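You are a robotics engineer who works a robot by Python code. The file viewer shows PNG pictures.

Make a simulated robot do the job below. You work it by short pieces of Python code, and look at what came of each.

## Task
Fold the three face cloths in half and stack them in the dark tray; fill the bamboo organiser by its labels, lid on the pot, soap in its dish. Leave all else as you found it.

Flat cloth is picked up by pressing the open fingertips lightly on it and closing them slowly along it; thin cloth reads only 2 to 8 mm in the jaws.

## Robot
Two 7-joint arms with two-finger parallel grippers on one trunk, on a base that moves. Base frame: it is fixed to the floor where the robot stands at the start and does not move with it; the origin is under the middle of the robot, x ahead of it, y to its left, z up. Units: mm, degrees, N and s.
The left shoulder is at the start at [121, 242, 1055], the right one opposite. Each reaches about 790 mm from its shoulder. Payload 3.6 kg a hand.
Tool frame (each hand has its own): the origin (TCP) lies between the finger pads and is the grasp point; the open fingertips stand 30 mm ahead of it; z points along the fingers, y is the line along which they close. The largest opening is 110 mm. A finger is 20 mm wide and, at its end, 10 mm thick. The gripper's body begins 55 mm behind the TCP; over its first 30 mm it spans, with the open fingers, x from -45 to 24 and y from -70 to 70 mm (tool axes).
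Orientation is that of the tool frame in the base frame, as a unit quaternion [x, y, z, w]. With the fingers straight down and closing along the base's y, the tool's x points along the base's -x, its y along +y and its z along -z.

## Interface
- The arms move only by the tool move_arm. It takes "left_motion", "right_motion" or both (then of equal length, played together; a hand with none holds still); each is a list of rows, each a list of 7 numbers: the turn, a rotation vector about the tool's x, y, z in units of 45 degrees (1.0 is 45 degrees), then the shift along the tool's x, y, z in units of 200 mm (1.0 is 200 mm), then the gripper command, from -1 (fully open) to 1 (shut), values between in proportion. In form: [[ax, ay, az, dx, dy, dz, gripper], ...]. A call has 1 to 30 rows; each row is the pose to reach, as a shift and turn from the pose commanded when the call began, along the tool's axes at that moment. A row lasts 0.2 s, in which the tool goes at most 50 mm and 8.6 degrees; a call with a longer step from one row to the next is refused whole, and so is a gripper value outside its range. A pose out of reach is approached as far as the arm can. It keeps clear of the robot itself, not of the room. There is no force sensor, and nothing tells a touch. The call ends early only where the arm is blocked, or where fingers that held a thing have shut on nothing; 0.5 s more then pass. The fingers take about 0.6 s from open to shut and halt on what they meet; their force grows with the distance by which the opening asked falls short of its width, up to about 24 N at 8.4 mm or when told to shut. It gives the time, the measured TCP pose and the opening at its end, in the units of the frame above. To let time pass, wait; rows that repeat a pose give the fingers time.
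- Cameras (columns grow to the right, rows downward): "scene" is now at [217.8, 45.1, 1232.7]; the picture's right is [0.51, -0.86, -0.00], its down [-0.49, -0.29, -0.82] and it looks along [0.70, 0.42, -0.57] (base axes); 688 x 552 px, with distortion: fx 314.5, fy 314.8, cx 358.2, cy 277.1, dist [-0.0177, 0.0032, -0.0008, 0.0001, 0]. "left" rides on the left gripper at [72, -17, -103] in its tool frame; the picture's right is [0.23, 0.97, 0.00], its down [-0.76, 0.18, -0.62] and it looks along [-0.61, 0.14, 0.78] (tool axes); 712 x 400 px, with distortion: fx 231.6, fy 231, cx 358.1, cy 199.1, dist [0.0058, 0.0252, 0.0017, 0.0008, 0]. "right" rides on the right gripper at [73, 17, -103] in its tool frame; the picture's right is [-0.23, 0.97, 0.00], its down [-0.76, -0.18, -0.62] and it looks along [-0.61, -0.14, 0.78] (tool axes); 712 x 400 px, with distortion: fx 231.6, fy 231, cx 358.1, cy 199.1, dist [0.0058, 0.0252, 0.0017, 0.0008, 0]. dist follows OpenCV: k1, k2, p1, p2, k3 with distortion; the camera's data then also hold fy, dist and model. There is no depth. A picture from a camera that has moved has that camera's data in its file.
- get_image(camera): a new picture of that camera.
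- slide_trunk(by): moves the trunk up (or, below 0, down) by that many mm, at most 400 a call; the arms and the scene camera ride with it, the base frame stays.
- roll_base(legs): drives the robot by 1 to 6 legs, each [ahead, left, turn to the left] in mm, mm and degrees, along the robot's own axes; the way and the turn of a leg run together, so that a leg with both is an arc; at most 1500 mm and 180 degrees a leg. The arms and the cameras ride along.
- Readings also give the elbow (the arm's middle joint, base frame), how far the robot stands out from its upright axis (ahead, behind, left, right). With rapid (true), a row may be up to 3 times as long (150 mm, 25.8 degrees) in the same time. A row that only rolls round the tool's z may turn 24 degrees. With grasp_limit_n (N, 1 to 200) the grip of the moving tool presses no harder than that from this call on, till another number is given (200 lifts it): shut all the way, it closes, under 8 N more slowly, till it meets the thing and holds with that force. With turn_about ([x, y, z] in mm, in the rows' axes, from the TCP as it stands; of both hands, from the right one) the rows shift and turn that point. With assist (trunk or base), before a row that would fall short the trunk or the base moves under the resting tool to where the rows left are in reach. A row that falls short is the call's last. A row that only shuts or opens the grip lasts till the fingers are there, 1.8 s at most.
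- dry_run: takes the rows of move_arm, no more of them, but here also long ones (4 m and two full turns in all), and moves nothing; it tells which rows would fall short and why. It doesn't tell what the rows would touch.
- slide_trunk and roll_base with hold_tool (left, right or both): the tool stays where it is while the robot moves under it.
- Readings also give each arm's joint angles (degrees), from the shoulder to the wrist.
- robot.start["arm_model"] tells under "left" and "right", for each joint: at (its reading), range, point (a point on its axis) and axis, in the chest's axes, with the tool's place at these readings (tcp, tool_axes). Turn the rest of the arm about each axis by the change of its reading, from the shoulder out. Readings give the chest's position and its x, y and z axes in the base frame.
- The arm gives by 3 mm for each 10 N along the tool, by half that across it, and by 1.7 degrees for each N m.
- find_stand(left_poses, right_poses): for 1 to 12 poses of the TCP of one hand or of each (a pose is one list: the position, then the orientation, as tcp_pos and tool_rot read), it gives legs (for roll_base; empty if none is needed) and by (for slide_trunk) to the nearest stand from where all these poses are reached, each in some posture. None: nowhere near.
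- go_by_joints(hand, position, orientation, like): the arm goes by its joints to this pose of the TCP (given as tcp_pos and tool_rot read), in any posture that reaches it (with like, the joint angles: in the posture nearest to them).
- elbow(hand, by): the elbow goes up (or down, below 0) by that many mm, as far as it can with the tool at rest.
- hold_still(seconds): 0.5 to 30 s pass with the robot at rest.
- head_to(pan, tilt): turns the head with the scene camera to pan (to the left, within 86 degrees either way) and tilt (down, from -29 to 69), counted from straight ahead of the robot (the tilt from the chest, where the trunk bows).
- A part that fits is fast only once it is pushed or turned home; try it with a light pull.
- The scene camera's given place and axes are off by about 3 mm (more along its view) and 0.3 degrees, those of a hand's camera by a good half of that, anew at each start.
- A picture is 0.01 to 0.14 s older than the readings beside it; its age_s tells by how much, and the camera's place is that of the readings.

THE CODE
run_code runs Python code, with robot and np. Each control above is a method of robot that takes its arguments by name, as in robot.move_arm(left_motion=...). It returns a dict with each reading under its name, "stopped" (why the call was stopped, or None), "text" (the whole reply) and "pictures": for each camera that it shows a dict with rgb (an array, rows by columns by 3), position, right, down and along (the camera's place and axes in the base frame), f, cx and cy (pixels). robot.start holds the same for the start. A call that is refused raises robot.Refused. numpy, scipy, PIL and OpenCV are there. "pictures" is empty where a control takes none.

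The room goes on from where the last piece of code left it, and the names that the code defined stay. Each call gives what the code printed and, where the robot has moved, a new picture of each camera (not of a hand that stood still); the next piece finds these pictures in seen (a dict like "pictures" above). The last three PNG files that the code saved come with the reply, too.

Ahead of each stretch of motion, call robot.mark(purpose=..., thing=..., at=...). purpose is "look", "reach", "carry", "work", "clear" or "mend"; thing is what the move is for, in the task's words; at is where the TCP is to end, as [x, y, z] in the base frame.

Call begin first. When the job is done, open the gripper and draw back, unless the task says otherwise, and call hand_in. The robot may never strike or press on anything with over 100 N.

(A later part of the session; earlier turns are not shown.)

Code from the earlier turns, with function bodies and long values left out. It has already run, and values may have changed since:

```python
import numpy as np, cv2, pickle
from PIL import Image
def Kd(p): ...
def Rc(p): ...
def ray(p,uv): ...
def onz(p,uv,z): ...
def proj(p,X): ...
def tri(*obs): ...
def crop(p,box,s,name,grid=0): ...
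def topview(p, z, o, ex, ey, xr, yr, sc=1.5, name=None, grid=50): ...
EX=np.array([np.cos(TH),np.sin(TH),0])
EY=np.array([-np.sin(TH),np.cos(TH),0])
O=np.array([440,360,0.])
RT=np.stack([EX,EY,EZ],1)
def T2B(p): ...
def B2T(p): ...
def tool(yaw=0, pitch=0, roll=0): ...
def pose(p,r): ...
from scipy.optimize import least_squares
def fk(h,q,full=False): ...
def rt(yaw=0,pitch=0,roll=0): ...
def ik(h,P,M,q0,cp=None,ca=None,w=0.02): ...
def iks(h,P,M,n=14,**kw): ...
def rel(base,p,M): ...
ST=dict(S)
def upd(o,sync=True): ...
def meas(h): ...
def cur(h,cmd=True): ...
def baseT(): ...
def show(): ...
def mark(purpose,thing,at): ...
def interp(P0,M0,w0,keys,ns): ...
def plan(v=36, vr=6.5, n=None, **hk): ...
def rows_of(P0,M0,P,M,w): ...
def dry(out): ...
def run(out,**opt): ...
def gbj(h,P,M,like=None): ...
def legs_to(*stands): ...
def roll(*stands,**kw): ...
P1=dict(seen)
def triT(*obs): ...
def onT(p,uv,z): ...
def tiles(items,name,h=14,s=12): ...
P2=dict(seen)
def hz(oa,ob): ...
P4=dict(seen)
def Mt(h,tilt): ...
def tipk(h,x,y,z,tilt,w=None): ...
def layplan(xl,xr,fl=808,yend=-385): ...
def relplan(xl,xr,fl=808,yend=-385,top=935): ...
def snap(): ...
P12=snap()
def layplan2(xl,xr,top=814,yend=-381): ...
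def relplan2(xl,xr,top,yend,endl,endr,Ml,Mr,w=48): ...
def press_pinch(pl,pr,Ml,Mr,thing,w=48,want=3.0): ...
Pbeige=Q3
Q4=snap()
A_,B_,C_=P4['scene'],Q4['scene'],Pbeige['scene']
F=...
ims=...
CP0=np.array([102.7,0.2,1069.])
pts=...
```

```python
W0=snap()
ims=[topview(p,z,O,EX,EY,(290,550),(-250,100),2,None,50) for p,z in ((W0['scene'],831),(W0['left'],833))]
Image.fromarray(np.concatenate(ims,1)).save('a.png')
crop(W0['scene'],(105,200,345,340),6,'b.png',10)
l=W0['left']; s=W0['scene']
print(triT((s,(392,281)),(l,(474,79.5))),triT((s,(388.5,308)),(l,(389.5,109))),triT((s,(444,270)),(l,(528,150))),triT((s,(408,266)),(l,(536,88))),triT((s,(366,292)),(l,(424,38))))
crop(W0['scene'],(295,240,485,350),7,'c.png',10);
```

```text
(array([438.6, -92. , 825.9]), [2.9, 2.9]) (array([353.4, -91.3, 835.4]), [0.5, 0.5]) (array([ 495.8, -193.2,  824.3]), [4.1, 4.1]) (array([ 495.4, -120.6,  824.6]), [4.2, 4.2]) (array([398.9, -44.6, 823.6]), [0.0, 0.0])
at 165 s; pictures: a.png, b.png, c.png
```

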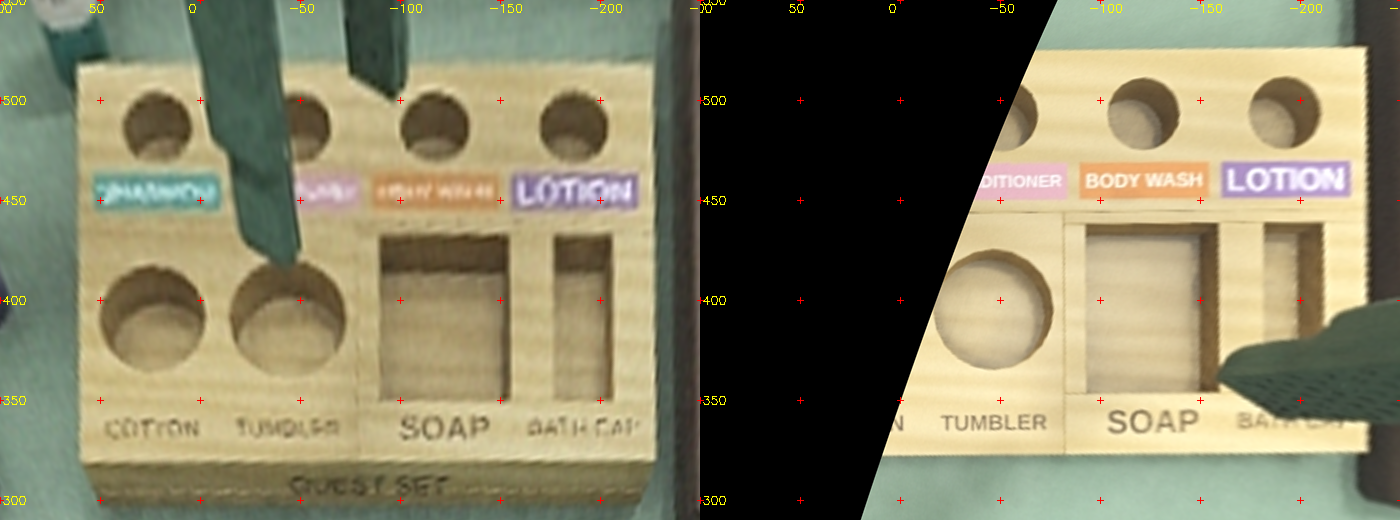

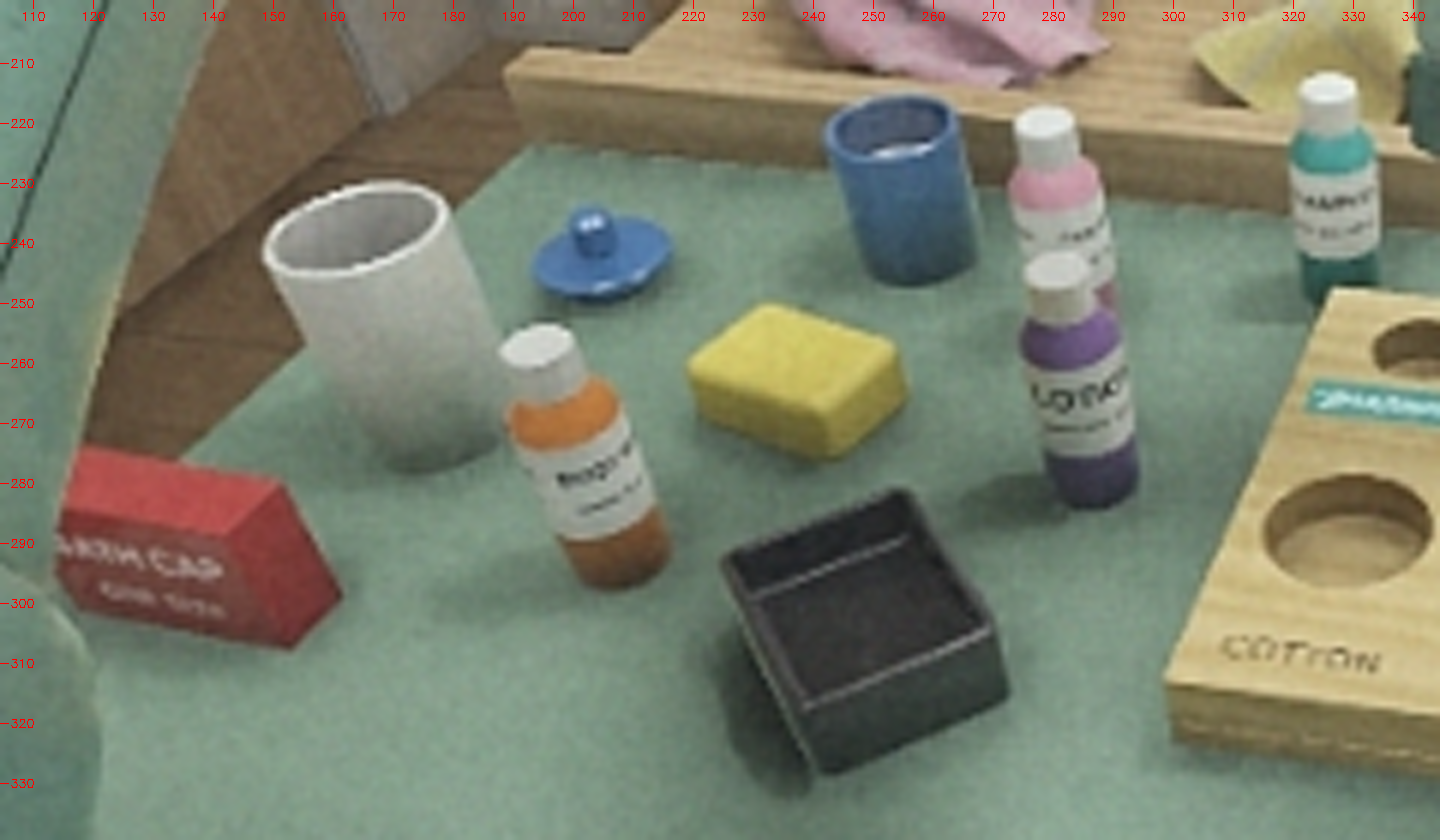

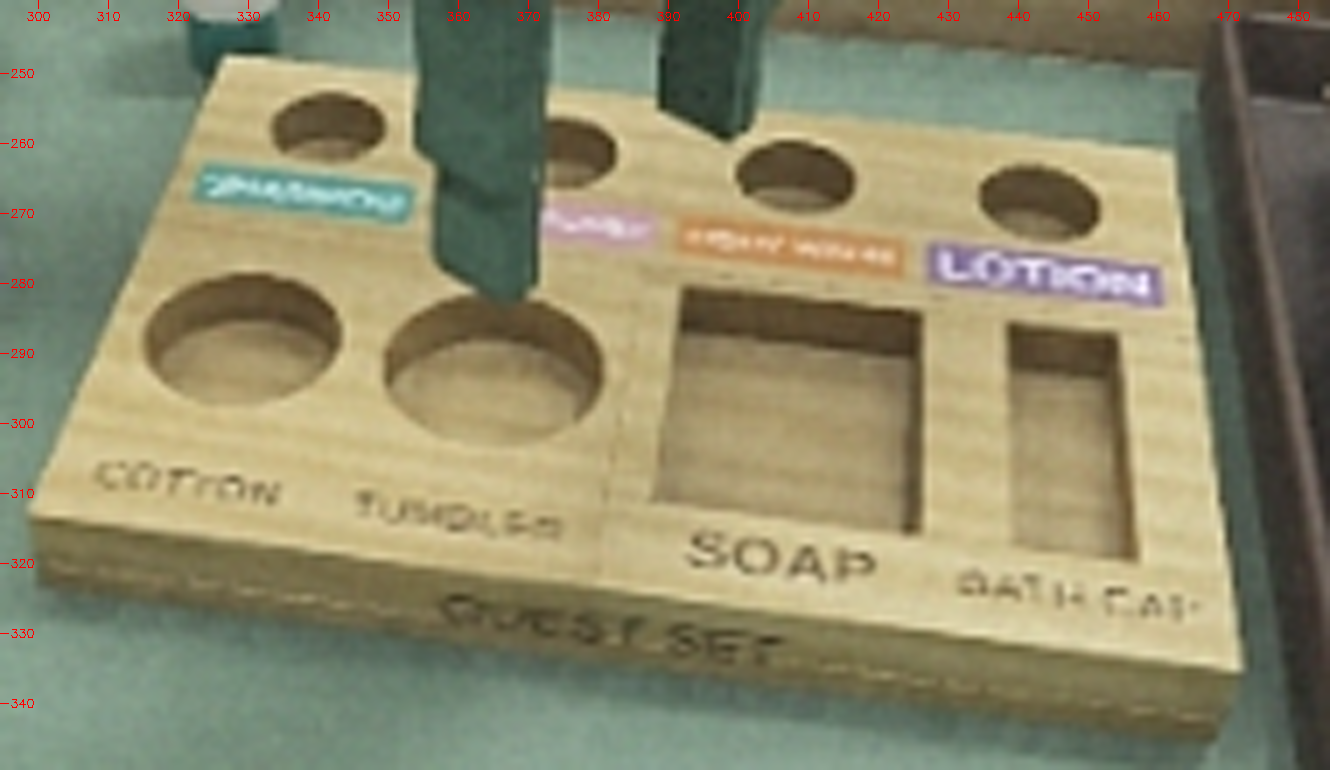

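```python
a=crop(P1['left'],(235,115,285,175),12,'a.png',5); b_=crop(P1['left'],(420,155,470,215),12,'a.png',5)
c=crop(P2['left'],(290,130,340,190),12,'a.png',5); d=crop(P2['left'],(375,145,425,205),12,'a.png',5)
Image.fromarray(np.concatenate([np.concatenate([a,b_],1),np.concatenate([c,d],1)],0)).save('a.png')
P,M=meas('left'); l=W0['left']
CAMP=M.T@(l['position']-P); CAMR=M.T@Rc(l); print(CAMP,CAMR)
```

```text
[  71.89  -16.51 -103.89] [[ 0.23 -0.76 -0.61]
 [ 0.97  0.18  0.14]
 [-0.   -0.62  0.78]]
at 165 s; pictures: a.png
```

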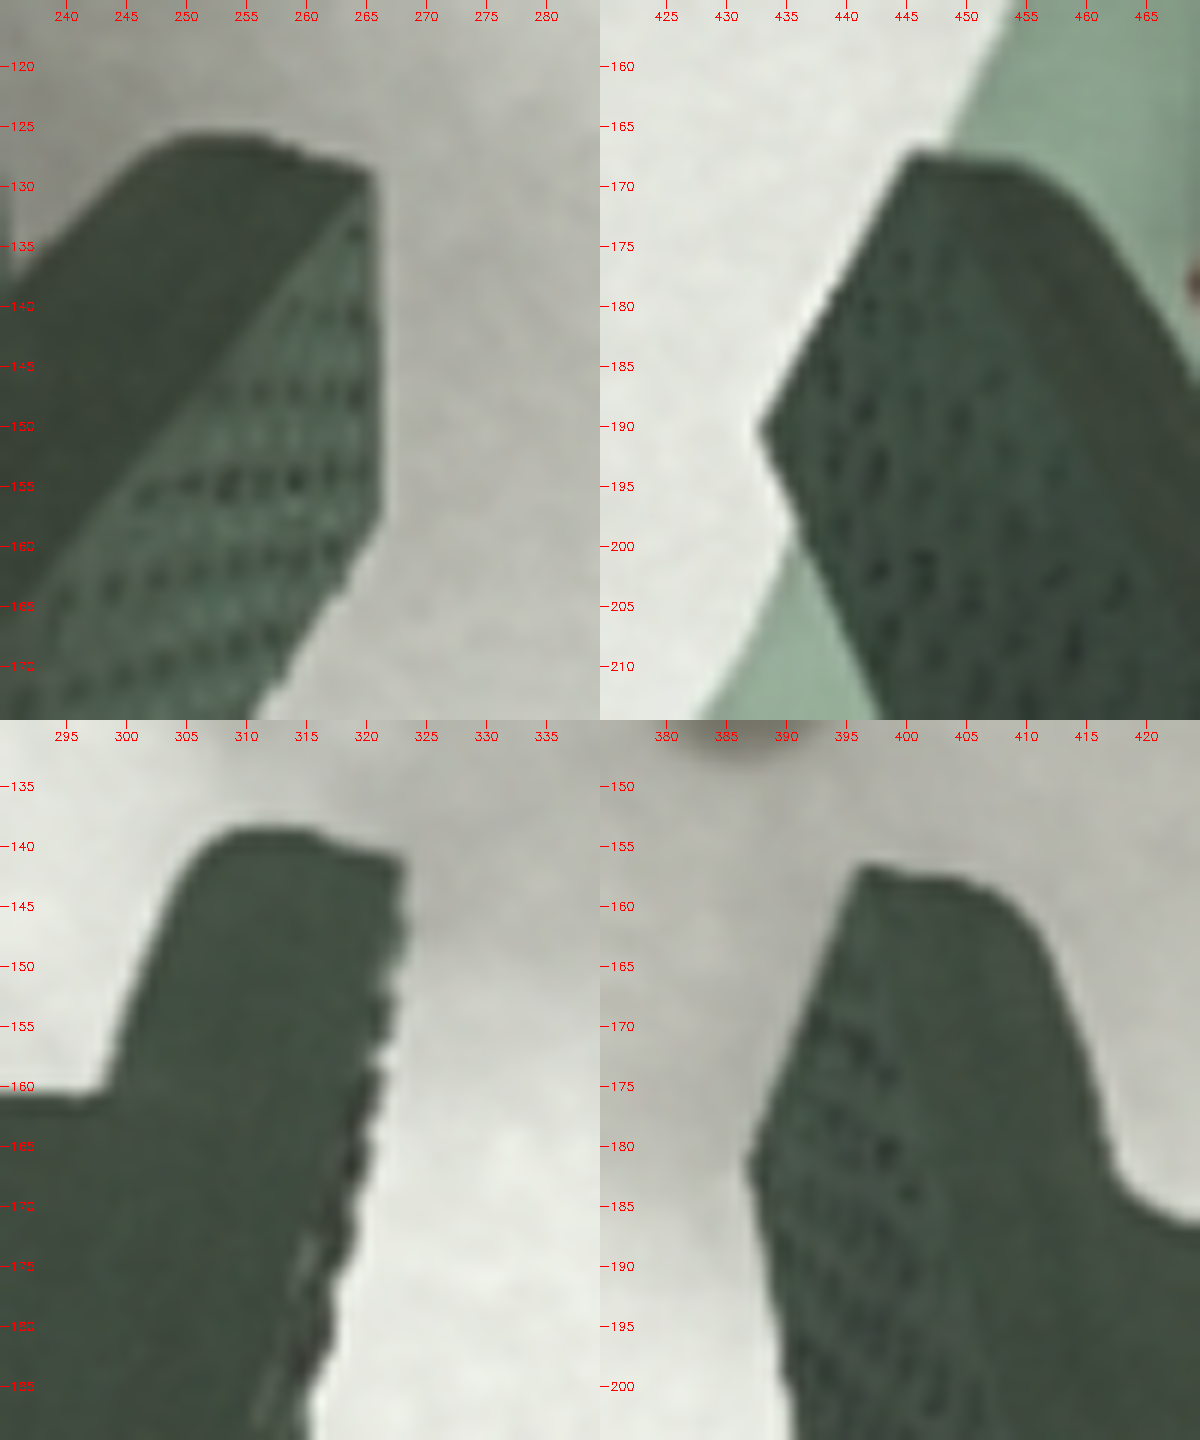

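```python
o=robot.get_image(camera='left'); print(o['text'][:600])
base_cam=dict(W0['left']); 
def camtool(t):
    p=dict(base_cam); p['position']=np.array([72,-17,-103.])+t; p['right'],p['down'],p['along']=CAMR.T; return p
obsf=[((265.8,128.7),1,-55),((266.3,157.7),-1,-55),((445.3,166.7),1,55),((432.6,190.3),-1,55),((323.3,141),1,-21.9),((396,156.3),1,21.9),((386.6,181.3),-1,21.9)]
def f(v):
    p=camtool(v[:3]); return np.concatenate([proj(p,[sx*v[3],y+np.sign(y)*v[4],30])-uv for uv,sx,y in obsf])
r_=least_squares(f,[0,0,0,10,0]); print(r_.x,r_.fun)
```

```text
taken
[-0.83  0.95  3.92  9.59  0.76] [ 0.   -0.18 -0.04 -0.06 -0.08  0.21 -0.08  0.04  0.11 -0.11  0.02  0.12  0.06  0.01]
at 165 s; pictures: none, as the robot has not moved
```

```python
from scipy.ndimage import map_coordinates, gaussian_filter
DCAM=CAMR.T@np.array([-0.83,0.95,3.5])
def fixL(p):
    p=dict(p); p['position']=np.array(p['position'])+Rc(p)@DCAM; return p
def snapL(): return fixL(robot.get_image(camera='left')['pictures']['left'])
def snapS(): return robot.get_image(camera='scene')['pictures']['scene']
def projT(p,X): return proj(p,O+np.atleast_2d(np.array(X,float))@RT.T)
def samp(p,X,sig=.6):
    uv=np.atleast_2d(projT(p,X)); im=gaussian_filter(p['rgb'].astype(float),(sig,sig,0))
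    return np.stack([map_coordinates(im[...,c],[uv[:,1],uv[:,0]],order=1,cval=np.nan) for c in range(3)],1)
def fitcirc(p,z,c,r,win=5,arc=(0,360),fixr=False,it=2):
    c=np.array(c[:2],float); an=np.radians(np.linspace(arc[0],arc[1],72,endpoint=False))
    for k in range(it):
        rs=np.arange(r-win,r+win+.01,.2); D=np.stack([np.cos(an),np.sin(an)],1)
        X=c+rs[None,:,None]*D[:,None,:]; X=np.concatenate([X,np.full(X.shape[:2]+(1,),z)],2)
        V=samp(p,X.reshape(-1,3)).reshape(len(an),len(rs),3); G=np.linalg.norm(V[:,4:]-V[:,:-4],axis=2)
        ok=~np.isnan(G).any(1); G=np.nan_to_num(G); j=G.argmax(1); ok&=(j>0)&(j<G.shape[1]-1)
        E=(c+rs[j+2][:,None]*D)[ok]
        f=(lambda v:np.linalg.norm(E-v[:2],axis=1)-r) if fixr else (lambda v:np.linalg.norm(E-v[:2],axis=1)-v[2])
        s_=least_squares(f,np.r_[c,r],loss='cauchy',f_scale=.35); c=s_.x[:2]; r=r if fixr else s_.x[2]; win=max(2.,win*.5)
    return c.round(1),round(float(r),1),int((np.abs(s_.fun)<.6).sum())
def circ(c,r,z,n=48):
    a=np.linspace(0,2*np.pi,n); return np.stack([c[0]+r*np.cos(a),c[1]+r*np.sin(a),np.full(n,z)],1)
def overlay(p,curves,box,s,name=None):
    c=crop(p,box,s,name or 'a.png',20)
    for X in curves:
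        uv=np.atleast_2d(projT(p,X)); q=((uv-box[:2]+.5)*s-.5)
        for u,v in q: cv2.circle(c,(int(round(u)),int(round(v))),1,(255,0,0),-1)
    if name: Image.fromarray(c).save(name)
    return c
L0=fixL(W0['left'])
for z in(829,832,835):
    print(z,[fitcirc(L0,z,c,r) for c,r in(((493,-192),17.5),((493,-122),17.5),((395,-47),29.5))])
MY=rt(-90)
out=plan(left=[([431,118,938],MY,56)],v=40); d=dry(out)
if 'every row' in d['text']:
    mark('reach','lotion bottle',[431,118,868]); run(out); show()
L1=snapL()
```

```text
829 [(array([ 494.3, -193.9]), 18.0, 67), (array([ 493.6, -123.1]), 18.0, 71), (array([395.6, -47.9]), 30.1, 59)]
832 [(array([ 492.5, -191.7]), 17.8, 66), (array([ 491.9, -121.7]), 17.8, 69), (array([395. , -47.4]), 29.7, 59)]
835 [(array([ 490.7, -189.5]), 17.5, 66), (array([ 490.1, -120.4]), 17.6, 71), (array([394.4, -47. ]), 29.3, 57)]
dry 7 rows: every row is in reach
left [430.5 117.6 937. ] z [ 0.    0.01 -1.  ] x [0.   1.   0.01] w 56.8 [ 125.   81.  -99.   98.  137. -123.    2.] err [-0.5 -0.4 -1. ]
right [ -14.3 -504.6  968.1] z [-0.  0. -1.] x [-0.67 -0.74  0.  ] w 59.6 [ 126.   65.  -91.  126.  148. -122.   24.] 
base [-234.5  -43.7  -32. ] t 166.9 stopped None chest [341.1, 212.9, 1064.0] trunk [-171.0, 592.0]
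at 167 s; pictures: scene, left
```

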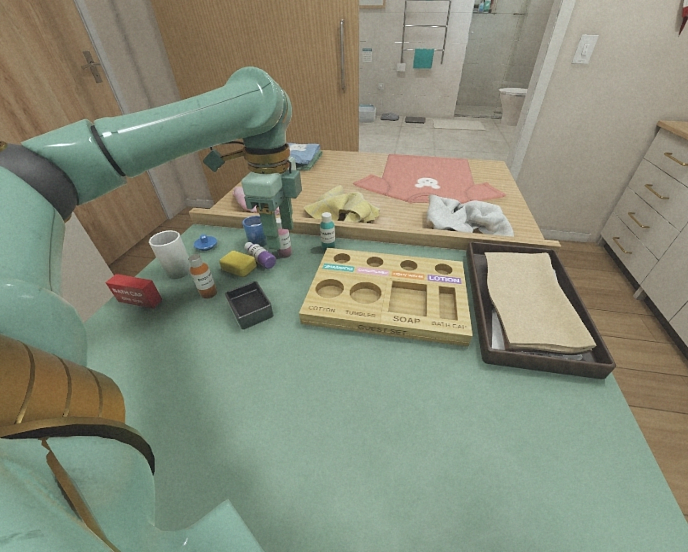

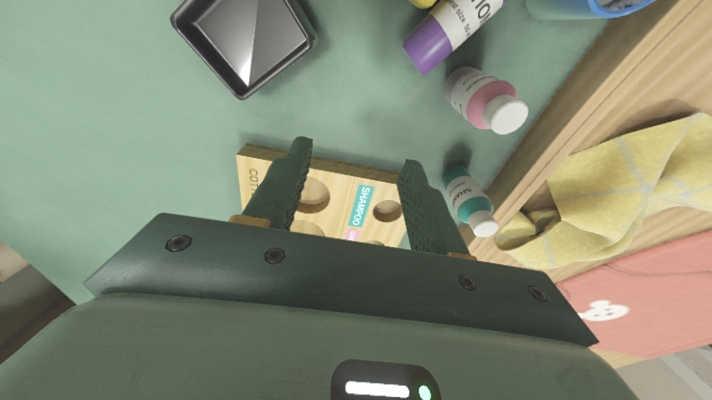

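```python
L1=snapL(); S1=snapS()
crop(S1,(170,190,350,335),8,'a.png',10); crop(L1,(380,0,660,250),5,'b.png',20)
print('teal cap',triT((S1,(326,214.5)),(L1,(486,229))))
print('pink cap',triT((W0['scene'],(278.5,220)),(L1,(509.5,118))))
print('purple cap before',onT(W0['scene'],(280.5,244.5),889),triT((W0['scene'],(280.5,244.5)),(Q4['scene'],(354.5,127.3))))
print(out['left'][0]); print([np.round(m[:,2],2) for m in out['left'][1]]); print(out['left'][2])
```

```text
teal cap (array([558.3,  68.7, 890.5]), [1.9, 1.9])
pink cap (array([517.8, 160.8, 890.1]), [1.7, 1.7])
purple cap before [430.6 124.6 889. ] (array([426.5, 122.3, 889.7]), [2.0, 2.0])
[[332.88 -60.43 974.95]
 [348.76 -31.55 968.97]
 [368.11   3.63 961.68]
 [388.46  40.64 954.02]
 [407.37  75.02 946.9 ]
 [422.37 102.3  941.25]
 [431.   118.   938.  ]]
[array([ 0.,  0., -1.]), array([ 0.,  0., -1.]), array([ 0.,  0., -1.]), array([ 0.,  0., -1.]), array([ 0.,  0., -1.]), array([ 0.,  0., -1.]), array([-0.,  0., -1.])]
[59.43 58.86 58.29 57.71 57.14 56.57 56.  ]
at 167 s; pictures: a.png, b.png
```

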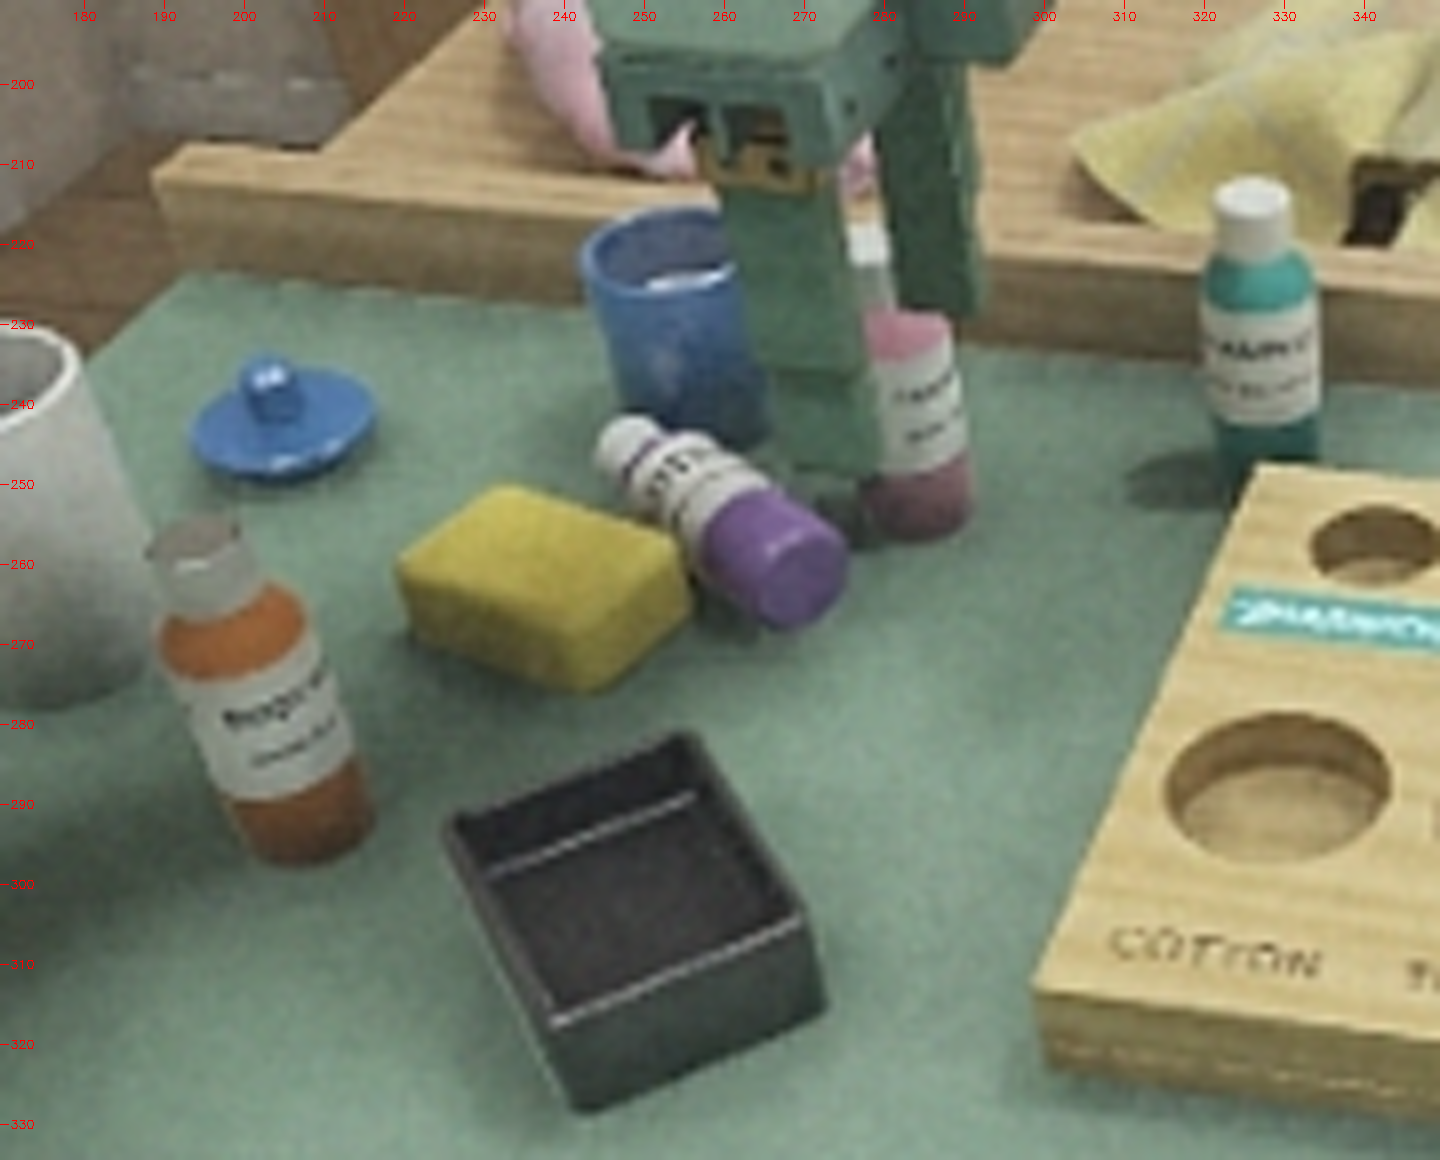

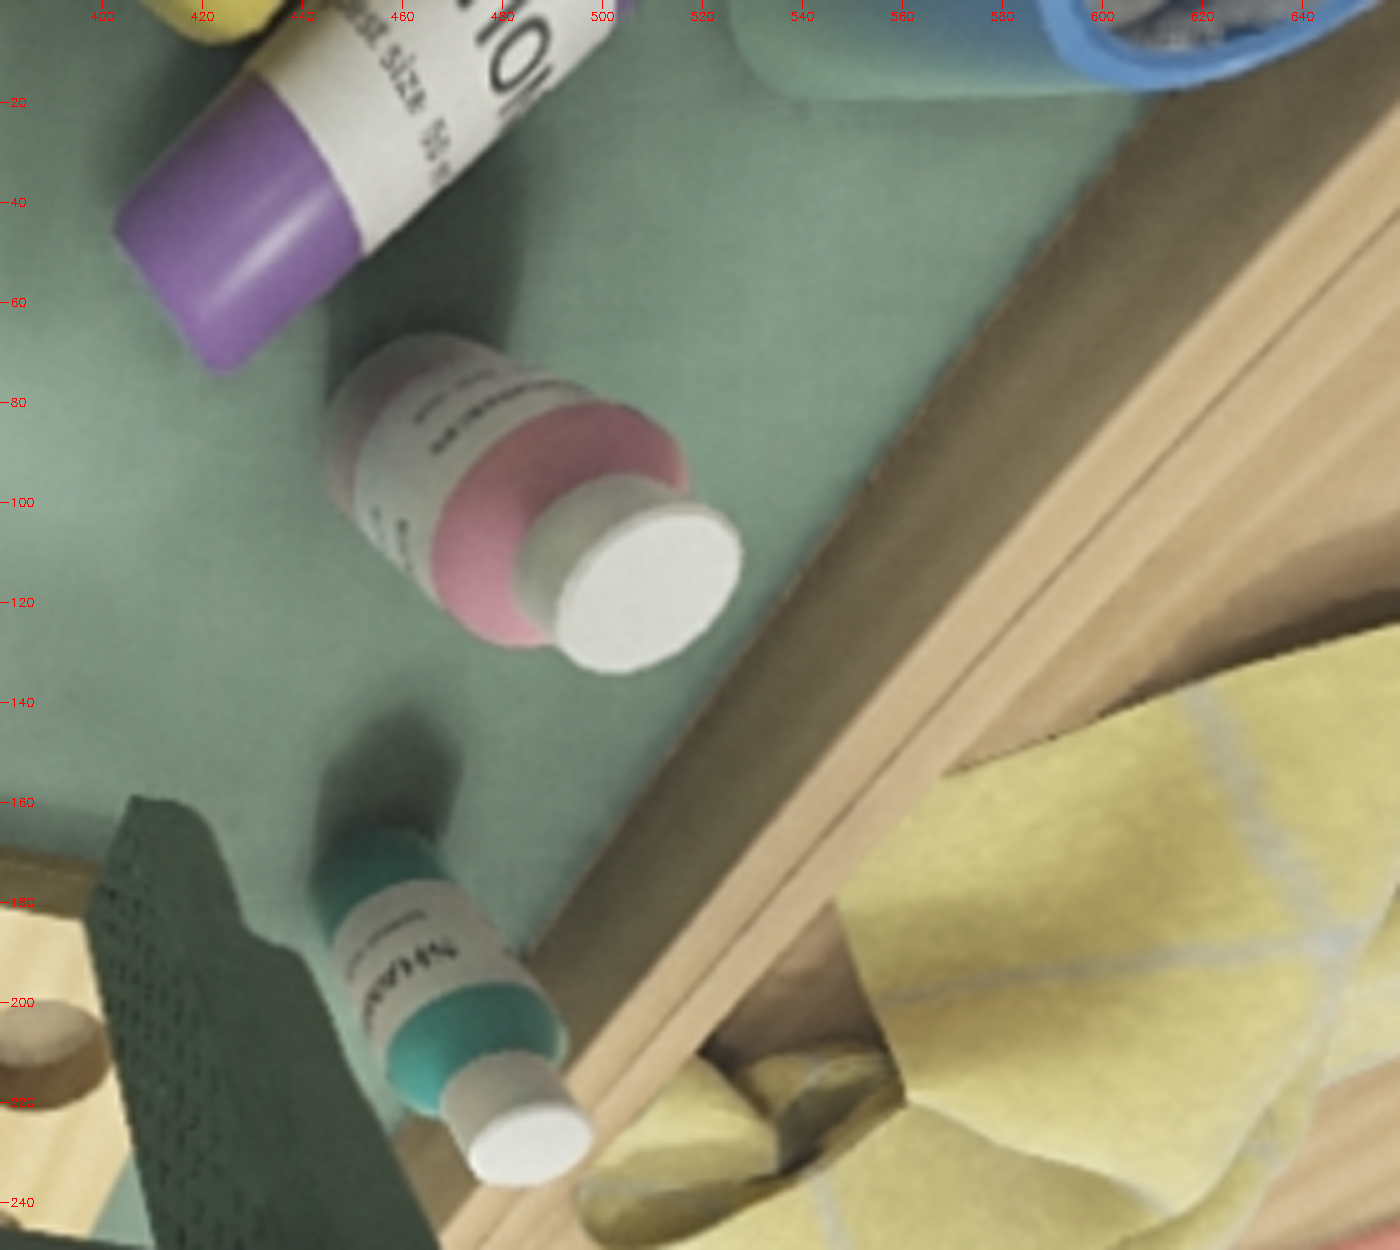

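```python
c1=fitcirc(L1,890,(517,161),10,win=4); c2=fitcirc(L1,890,(558,68),10,win=4); print(c1,c2)
print('sh hole',fitcirc(L1,832,(491,18),17.7,win=5))
cur_=[circ(c1[0],c1[1],890,24),circ(c2[0],c2[1],890,24),circ(c1[0],14.7,805),circ(c2[0],14.7,805),circ(c1[0],14.7,864),circ(c2[0],14.7,864)]
overlay(L1,cur_,(380,40,580,250),5,'a.png')
topview(L1,818,O,EX,EY,(400,560),(120,280),5,'b.png',20);
```

```text
(array([519.2, 159.4]), 10.5, 65) (array([560.8,  66.1]), 10.3, 59)
sh hole (array([489.2,  19.7]), 17.6, 62)
at 167 s; pictures: a.png, b.png
```

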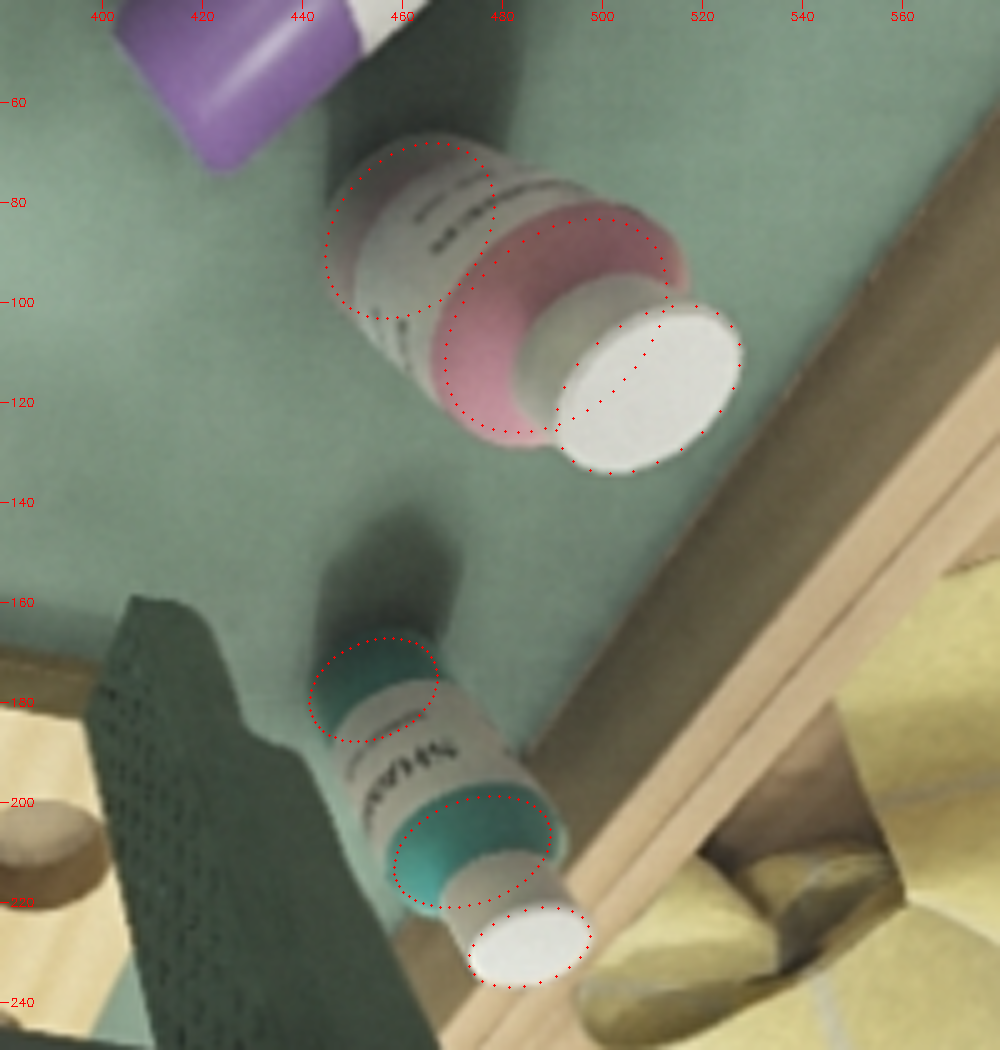

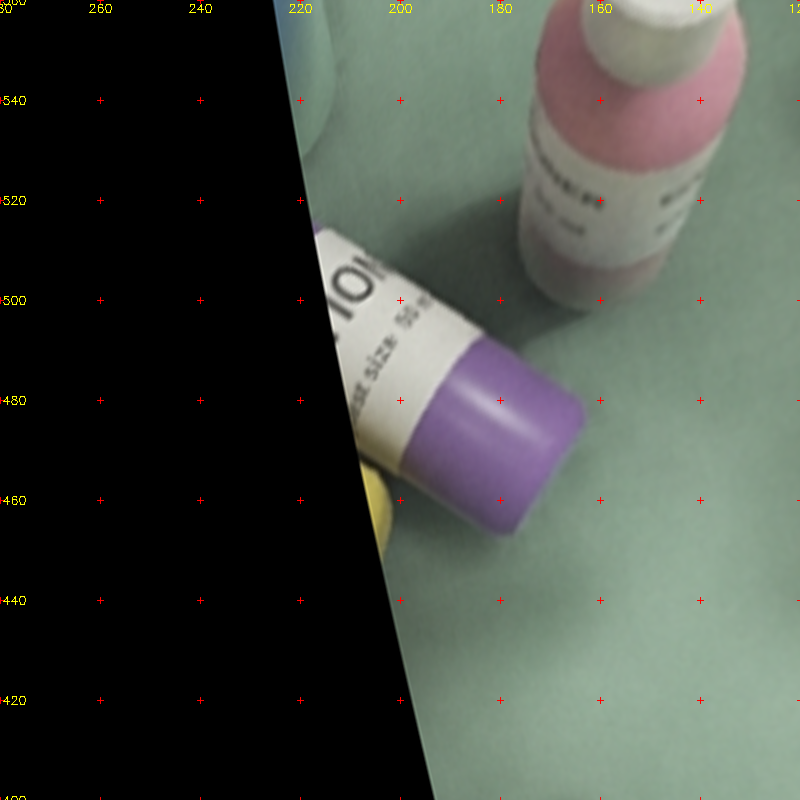

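```python
out=plan(left=[([512,156,946],MY,56),([519.2,159.4,920],MY,56),([519.2,159.4,872],MY,56)],n=[5,2,3]); d=dry(out)
if 'every row' in d['text']:
    mark('reach','conditioner bottle',[519,159,872]); run(out); show()
L2=snapL()
```

```text
dry 10 rows: every row is in reach
left [518.9 158.4 870. ] z [-0.    0.01 -1.  ] x [0.   1.   0.01] w 56.8 [ 113.   72.  -99.   70.  127. -107.  -26.] err [-0.3 -1.  -2. ]
right [ -14.2 -504.6  968.1] z [-0.  0. -1.] x [-0.67 -0.74  0.  ] w 59.6 [ 126.   65.  -91.  126.  148. -122.   24.] 
base [-234.5  -43.7  -32. ] t 169.3 stopped None chest [341.6, 212.7, 1063.4] trunk [-171.0, 592.0]
at 169 s; pictures: scene, left
```

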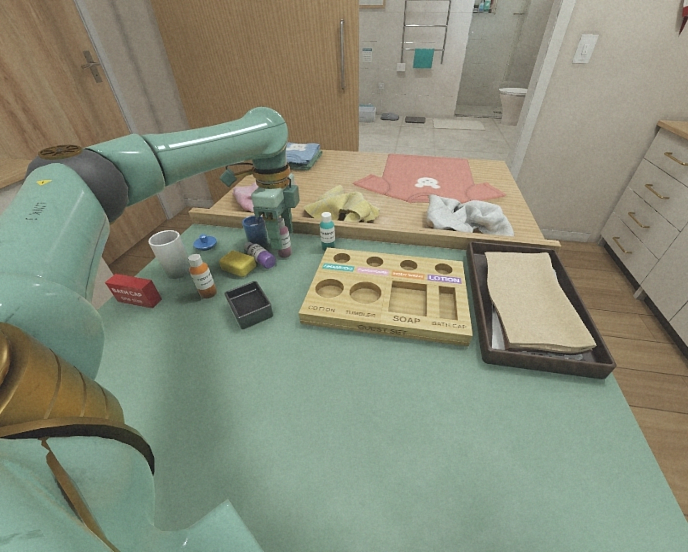

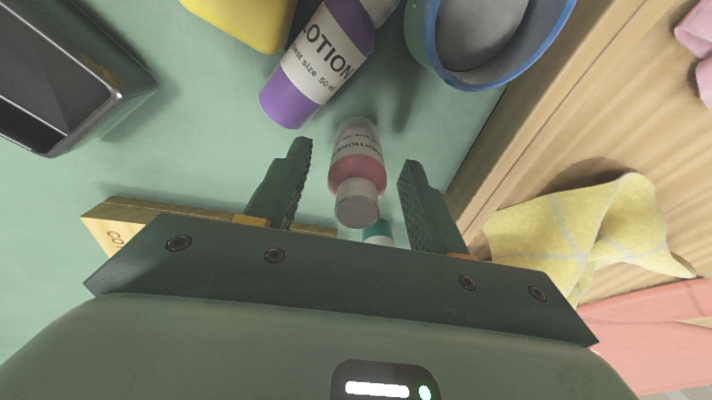

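```python
mark('reach','conditioner bottle',[519,159,872])
run(plan(left=[(None,None,0)],n=[1]),grasp_limit_n=15); show()
G=cur('left',False); L3=snapL()
out=plan(left=[([518,156,925],MY,0),([506,70,950],MY,0),([492,-40,935],MY,0),([490.7,-51,913],MY,0)],n=[3,4,4,3]); d=dry(out)
if 'every row' in d['text'] and ST['left_grip_width']>20:
    mark('carry','conditioner bottle',[490.7,-51,878]); run(out); show()
L4=snapL()
```

```text
left [518.7 158.8 870.6] z [ 0.  0. -1.] x [0. 1. 0.] w 31.2 [ 113.   72.  -99.   70.  127. -107.  -26.] err [-0.5 -0.6 -1.4]
right [ -14.3 -504.6  968.2] z [-0.  0. -1.] x [-0.67 -0.74  0.  ] w 59.6 [ 126.   65.  -91.  126.  148. -122.   24.] 
base [-234.5  -43.7  -32. ] t 170.8 stopped None chest [341.4, 212.7, 1063.4] trunk [-171.0, 592.0]
dry 14 rows: every row is in reach
left [490.6 -51.6 911.6] z [ 0.  0. -1.] x [0. 1. 0.] w 31.2 [ 116.   50.  -98.   73.  132. -111.    1.] err [-0.1 -0.6 -1.4]
right [ -14.2 -504.7  968.1] z [-0.  0. -1.] x [-0.67 -0.74  0.  ] w 59.6 [ 125.   65.  -91.  126.  148. -122.   24.] 
base [-234.5  -43.7  -32. ] t 174.1 stopped None chest [340.8, 212.9, 1065.2] trunk [-171.0, 592.0]
at 174 s; pictures: scene, left
```

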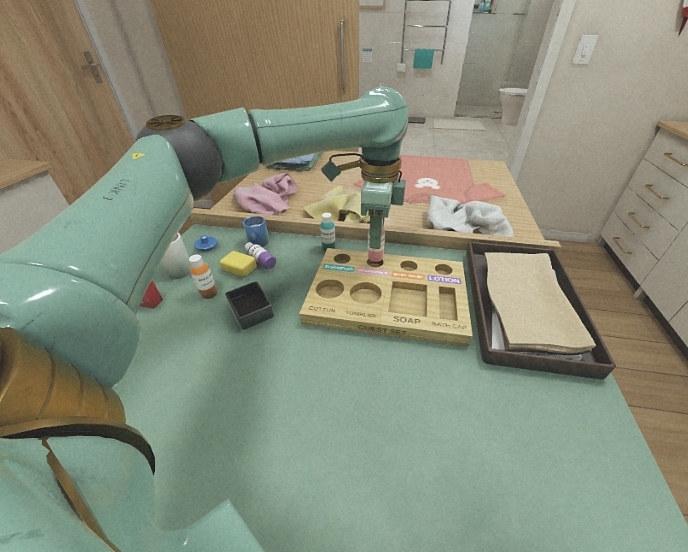

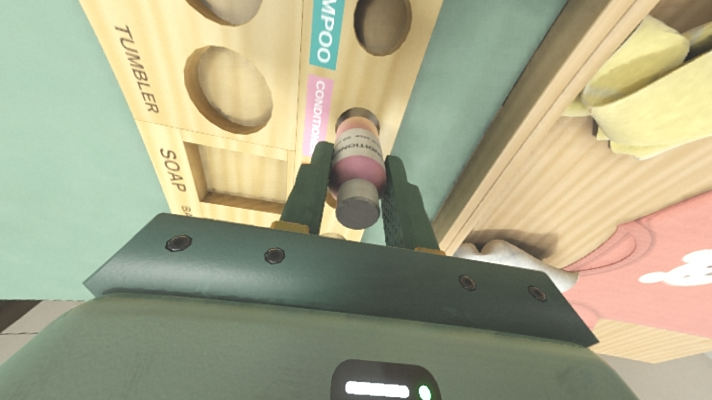

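```python
hs=fitcirc(L4,832,(489.2,19.7),17.7); ht=fitcirc(L4,832,(395,-47.4),29.7); hc=fitcirc(L4,832,(490.7,-51),17.7,win=2.5,arc=(25,155),fixr=True); print(hs,ht,hc)
P,M=cur('left',False); dz=P[2]-G[0][2]
cap=fitcirc(L4,890+dz,P,10.5,win=3); bot=fitcirc(L4,805+dz,P,15.6,win=2.5,arc=(35,145),fixr=True); print(P,cap,bot)
overlay(L4,[circ(hc[0],17.7,832),circ(bot[0],15.6,805+dz),circ(cap[0],cap[1],890+dz)],(310,90,410,240),7,'a.png');
```

```text
(array([490.1,  18.9]), 17.7, 48) (array([394.8, -46.8]), 29.6, 70) (array([490.6, -50.9]), 17.7, 72)
[490.63 -51.59 911.6 ] (array([491.1, -52.1]), 10.5, 58) (array([490.4, -50.9]), 15.6, 72)
at 174 s; pictures: a.png
```

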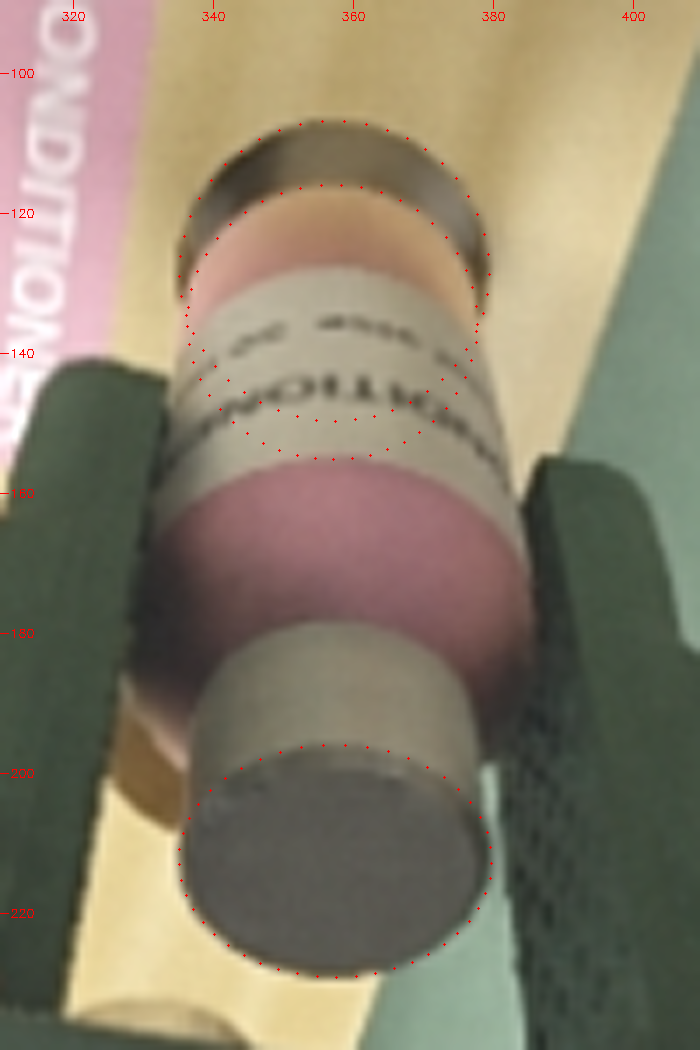

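```python
overlay(L4,[circ(ht[0],29.6,832),circ(ht[0],29.6,816),circ(ht[0],29.6,810)],(170,35,290,145),8,'a.png')
S4=snapS()
print(onT(S4,(408,282),831),onT(S4,(408,288.5),831),B2T(S4['position']))
```

```text
[ 433.4 -119.8  831. ] [ 414.8 -120.8  831. ] [ -29.63 -105.87 1224.2 ]
at 174 s; pictures: a.png
```

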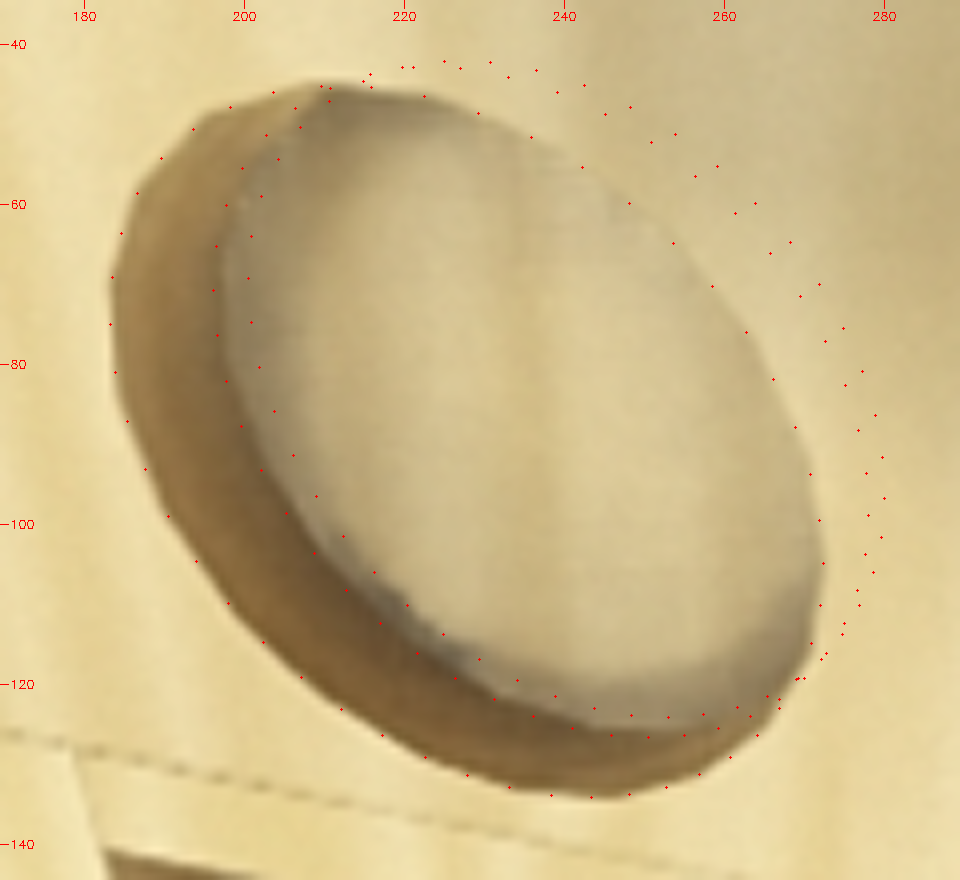

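```python
mark('carry','conditioner bottle',[490.7,-51,883])
run(plan(left=[([490.7,-51,883],MY,0)],n=[5])); show()
L5=snapL(); crop(L5,(300,90,420,240),6,'a.png',20);
```

```text
left [490.1 -51.7 882.9] z [ 0. -0. -1.] x [ 0.  1. -0.] w 31.2 [ 114.   50. -100.   74.  129. -106.   -2.] err [-0.6 -0.7 -0.1]
right [ -14.6 -504.7  968.2] z [ 0.  0. -1.] x [-0.67 -0.74  0.  ] w 59.6 [ 125.   65.  -91.  126.  148. -122.   24.] 
base [-234.5  -43.7  -32. ] t 175.5 stopped None chest [340.7, 212.5, 1064.6] trunk [-171.0, 592.0]
at 175 s; pictures: scene, left, a.png
```

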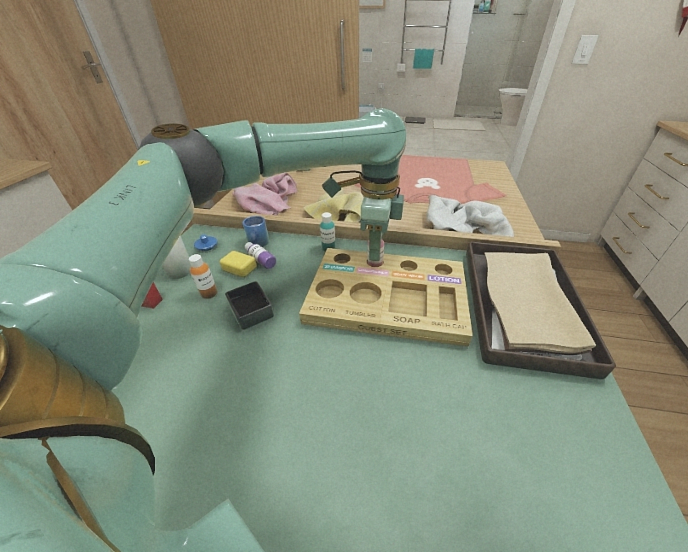

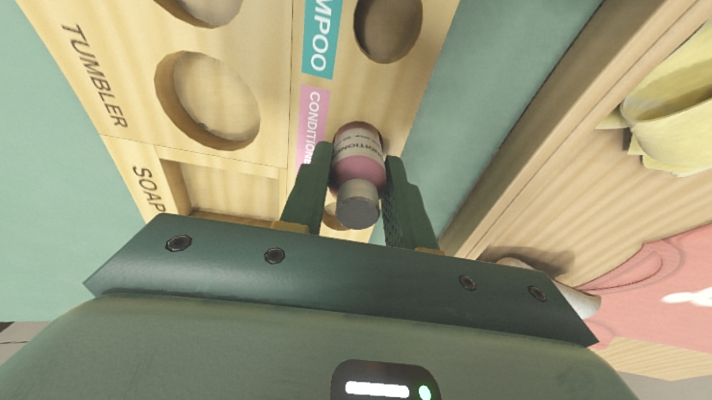

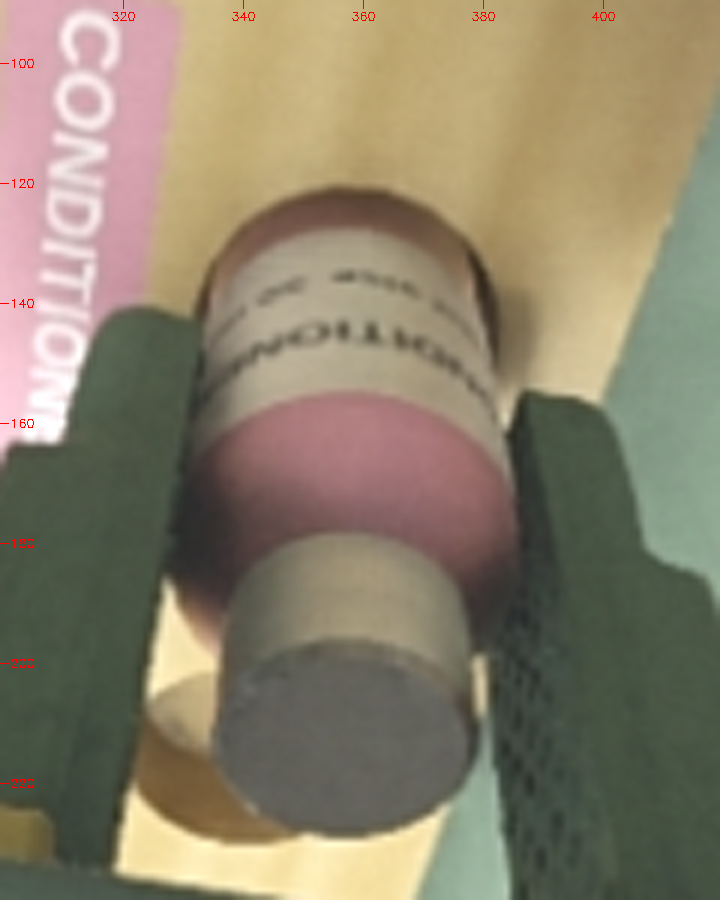

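```python
mark('clear','conditioner bottle',[491,-50,950])
run(plan(left=[(None,None,50),([491,-50.5,945],MY,50)],n=[1,3]))
out=plan(left=[([525,10,958],MY,50),([559,63,940],MY,50),([560.6,66.6,915],MY,50),([560.6,66.6,873],MY,50)],n=[3,3,2,3]); d=dry(out)
if 'every row' in d['text']:
    mark('reach','shampoo bottle',[561,66,872]); run(out); show()
L2=snapL(); print(cur('left',False)[0],fitcirc(L2,890,(560.8,66.1),10.5,win=4))
```

```text
dry 11 rows: every row is in reach
left [559.9  66.1 871.9] z [ 0.  0. -1.] x [0. 1. 0.] w 50.4 [ 110.   54.  -97.   53.  128. -107.  -26.] err [-0.7 -0.5 -1.1]
right [ -14.1 -504.6  968.1] z [-0.  0. -1.] x [-0.67 -0.74  0.  ] w 59.6 [ 125.   65.  -91.  126.  148. -122.   24.] 
base [-234.5  -43.7  -32. ] t 179.6 stopped None chest [340.9, 212.6, 1065.0] trunk [-171.0, 592.0]
[559.89  66.1  871.9 ] (array([560.4,  66.6]), 10.5, 66)
at 180 s; pictures: scene, left
```

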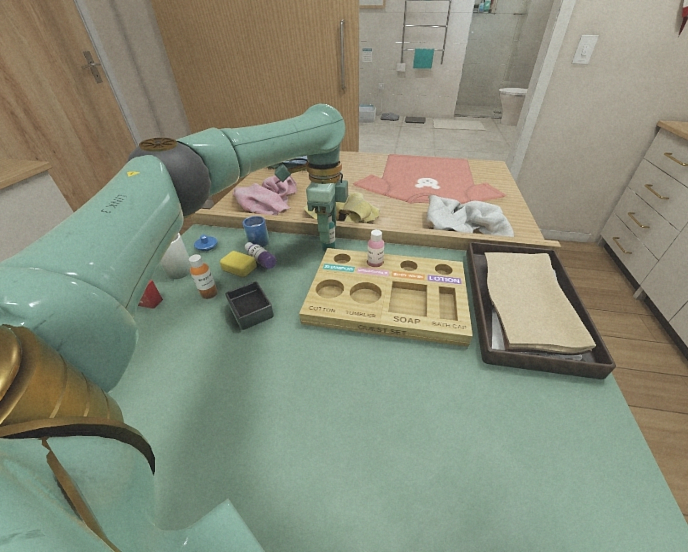

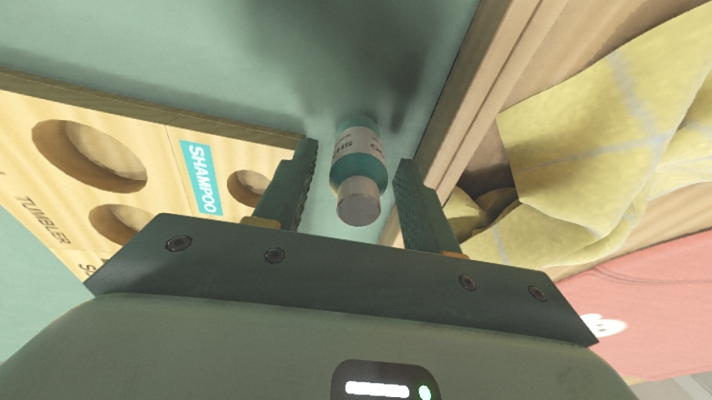

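```python
def grip(n=15):
    run(plan(left=[(None,None,0)],n=[1]),grasp_limit_n=n); w=ST['left_grip_width']; print('grip',w); return cur('left',False)[0].copy(),w
def check_round(hole,rh,ro,G,zb=805,arc=(35,145),name='a.png'):
    L=snapL(); P,M=cur('left',False); dz=P[2]-G[2]
    hc=fitcirc(L,832,hole,rh,win=3,arc=(arc[0]-10,arc[1]+10),fixr=True); bot=fitcirc(L,zb+dz,P,ro,win=3,arc=arc,fixr=True)
    print('tcp',P.round(1),'hole',hc,'bottom',bot)
    overlay(L,[circ(hc[0],rh,832),circ(bot[0],ro,zb+dz)],(290,70,430,240),6,name)
    return hc[0]-bot[0],min(hc[2],bot[2]),L
mark('reach','shampoo bottle',[561,66,872])
G,w=grip()
out=plan(left=[([558,65,915],MY,0),([522,41,932],MY,0),([490.3,19.2,914],MY,0)],n=[3,2,3]); d=dry(out)
if 'every row' in d['text'] and w>25:
    mark('carry','shampoo bottle',[490,19,884]); run(out)
    e,q,L=check_round((490.1,18.9),17.7,15.6,G); print(e,q)
    if np.linalg.norm(e)<2.5 and q>50:
        c=cur('left')[0]; run(plan(left=[([c[0]+e[0],c[1]+e[1],G[2]+20],MY,0),([c[0]+e[0],c[1]+e[1],G[2]+12.2],MY,0)],n=[3,2])); show()
```

```text
grip 31.2
dry 8 rows: every row is in reach
tcp [489.6  18.6 913.4] hole (array([489.9,  19.1]), 17.7, 72) bottom (array([489.8,  20.9]), 15.6, 66)
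[ 0.1 -1.8] 66
left [490.4  16.7 884.1] z [ 0.  0. -1.] x [0. 1. 0.] w 31.2 [ 116.   60. -100.   79.  129. -107.   -6.] err [-0.  -0.7 -0.3]
right [ -14.3 -504.7  968.2] z [-0.  0. -1.] x [-0.67 -0.74  0.  ] w 59.6 [ 125.   65.  -91.  126.  148. -122.   24.] 
base [-234.5  -43.7  -32. ] t 184.1 stopped None chest [341.2, 212.5, 1064.1] trunk [-171.0, 592.0]
at 184 s; pictures: scene, left, a.png
```

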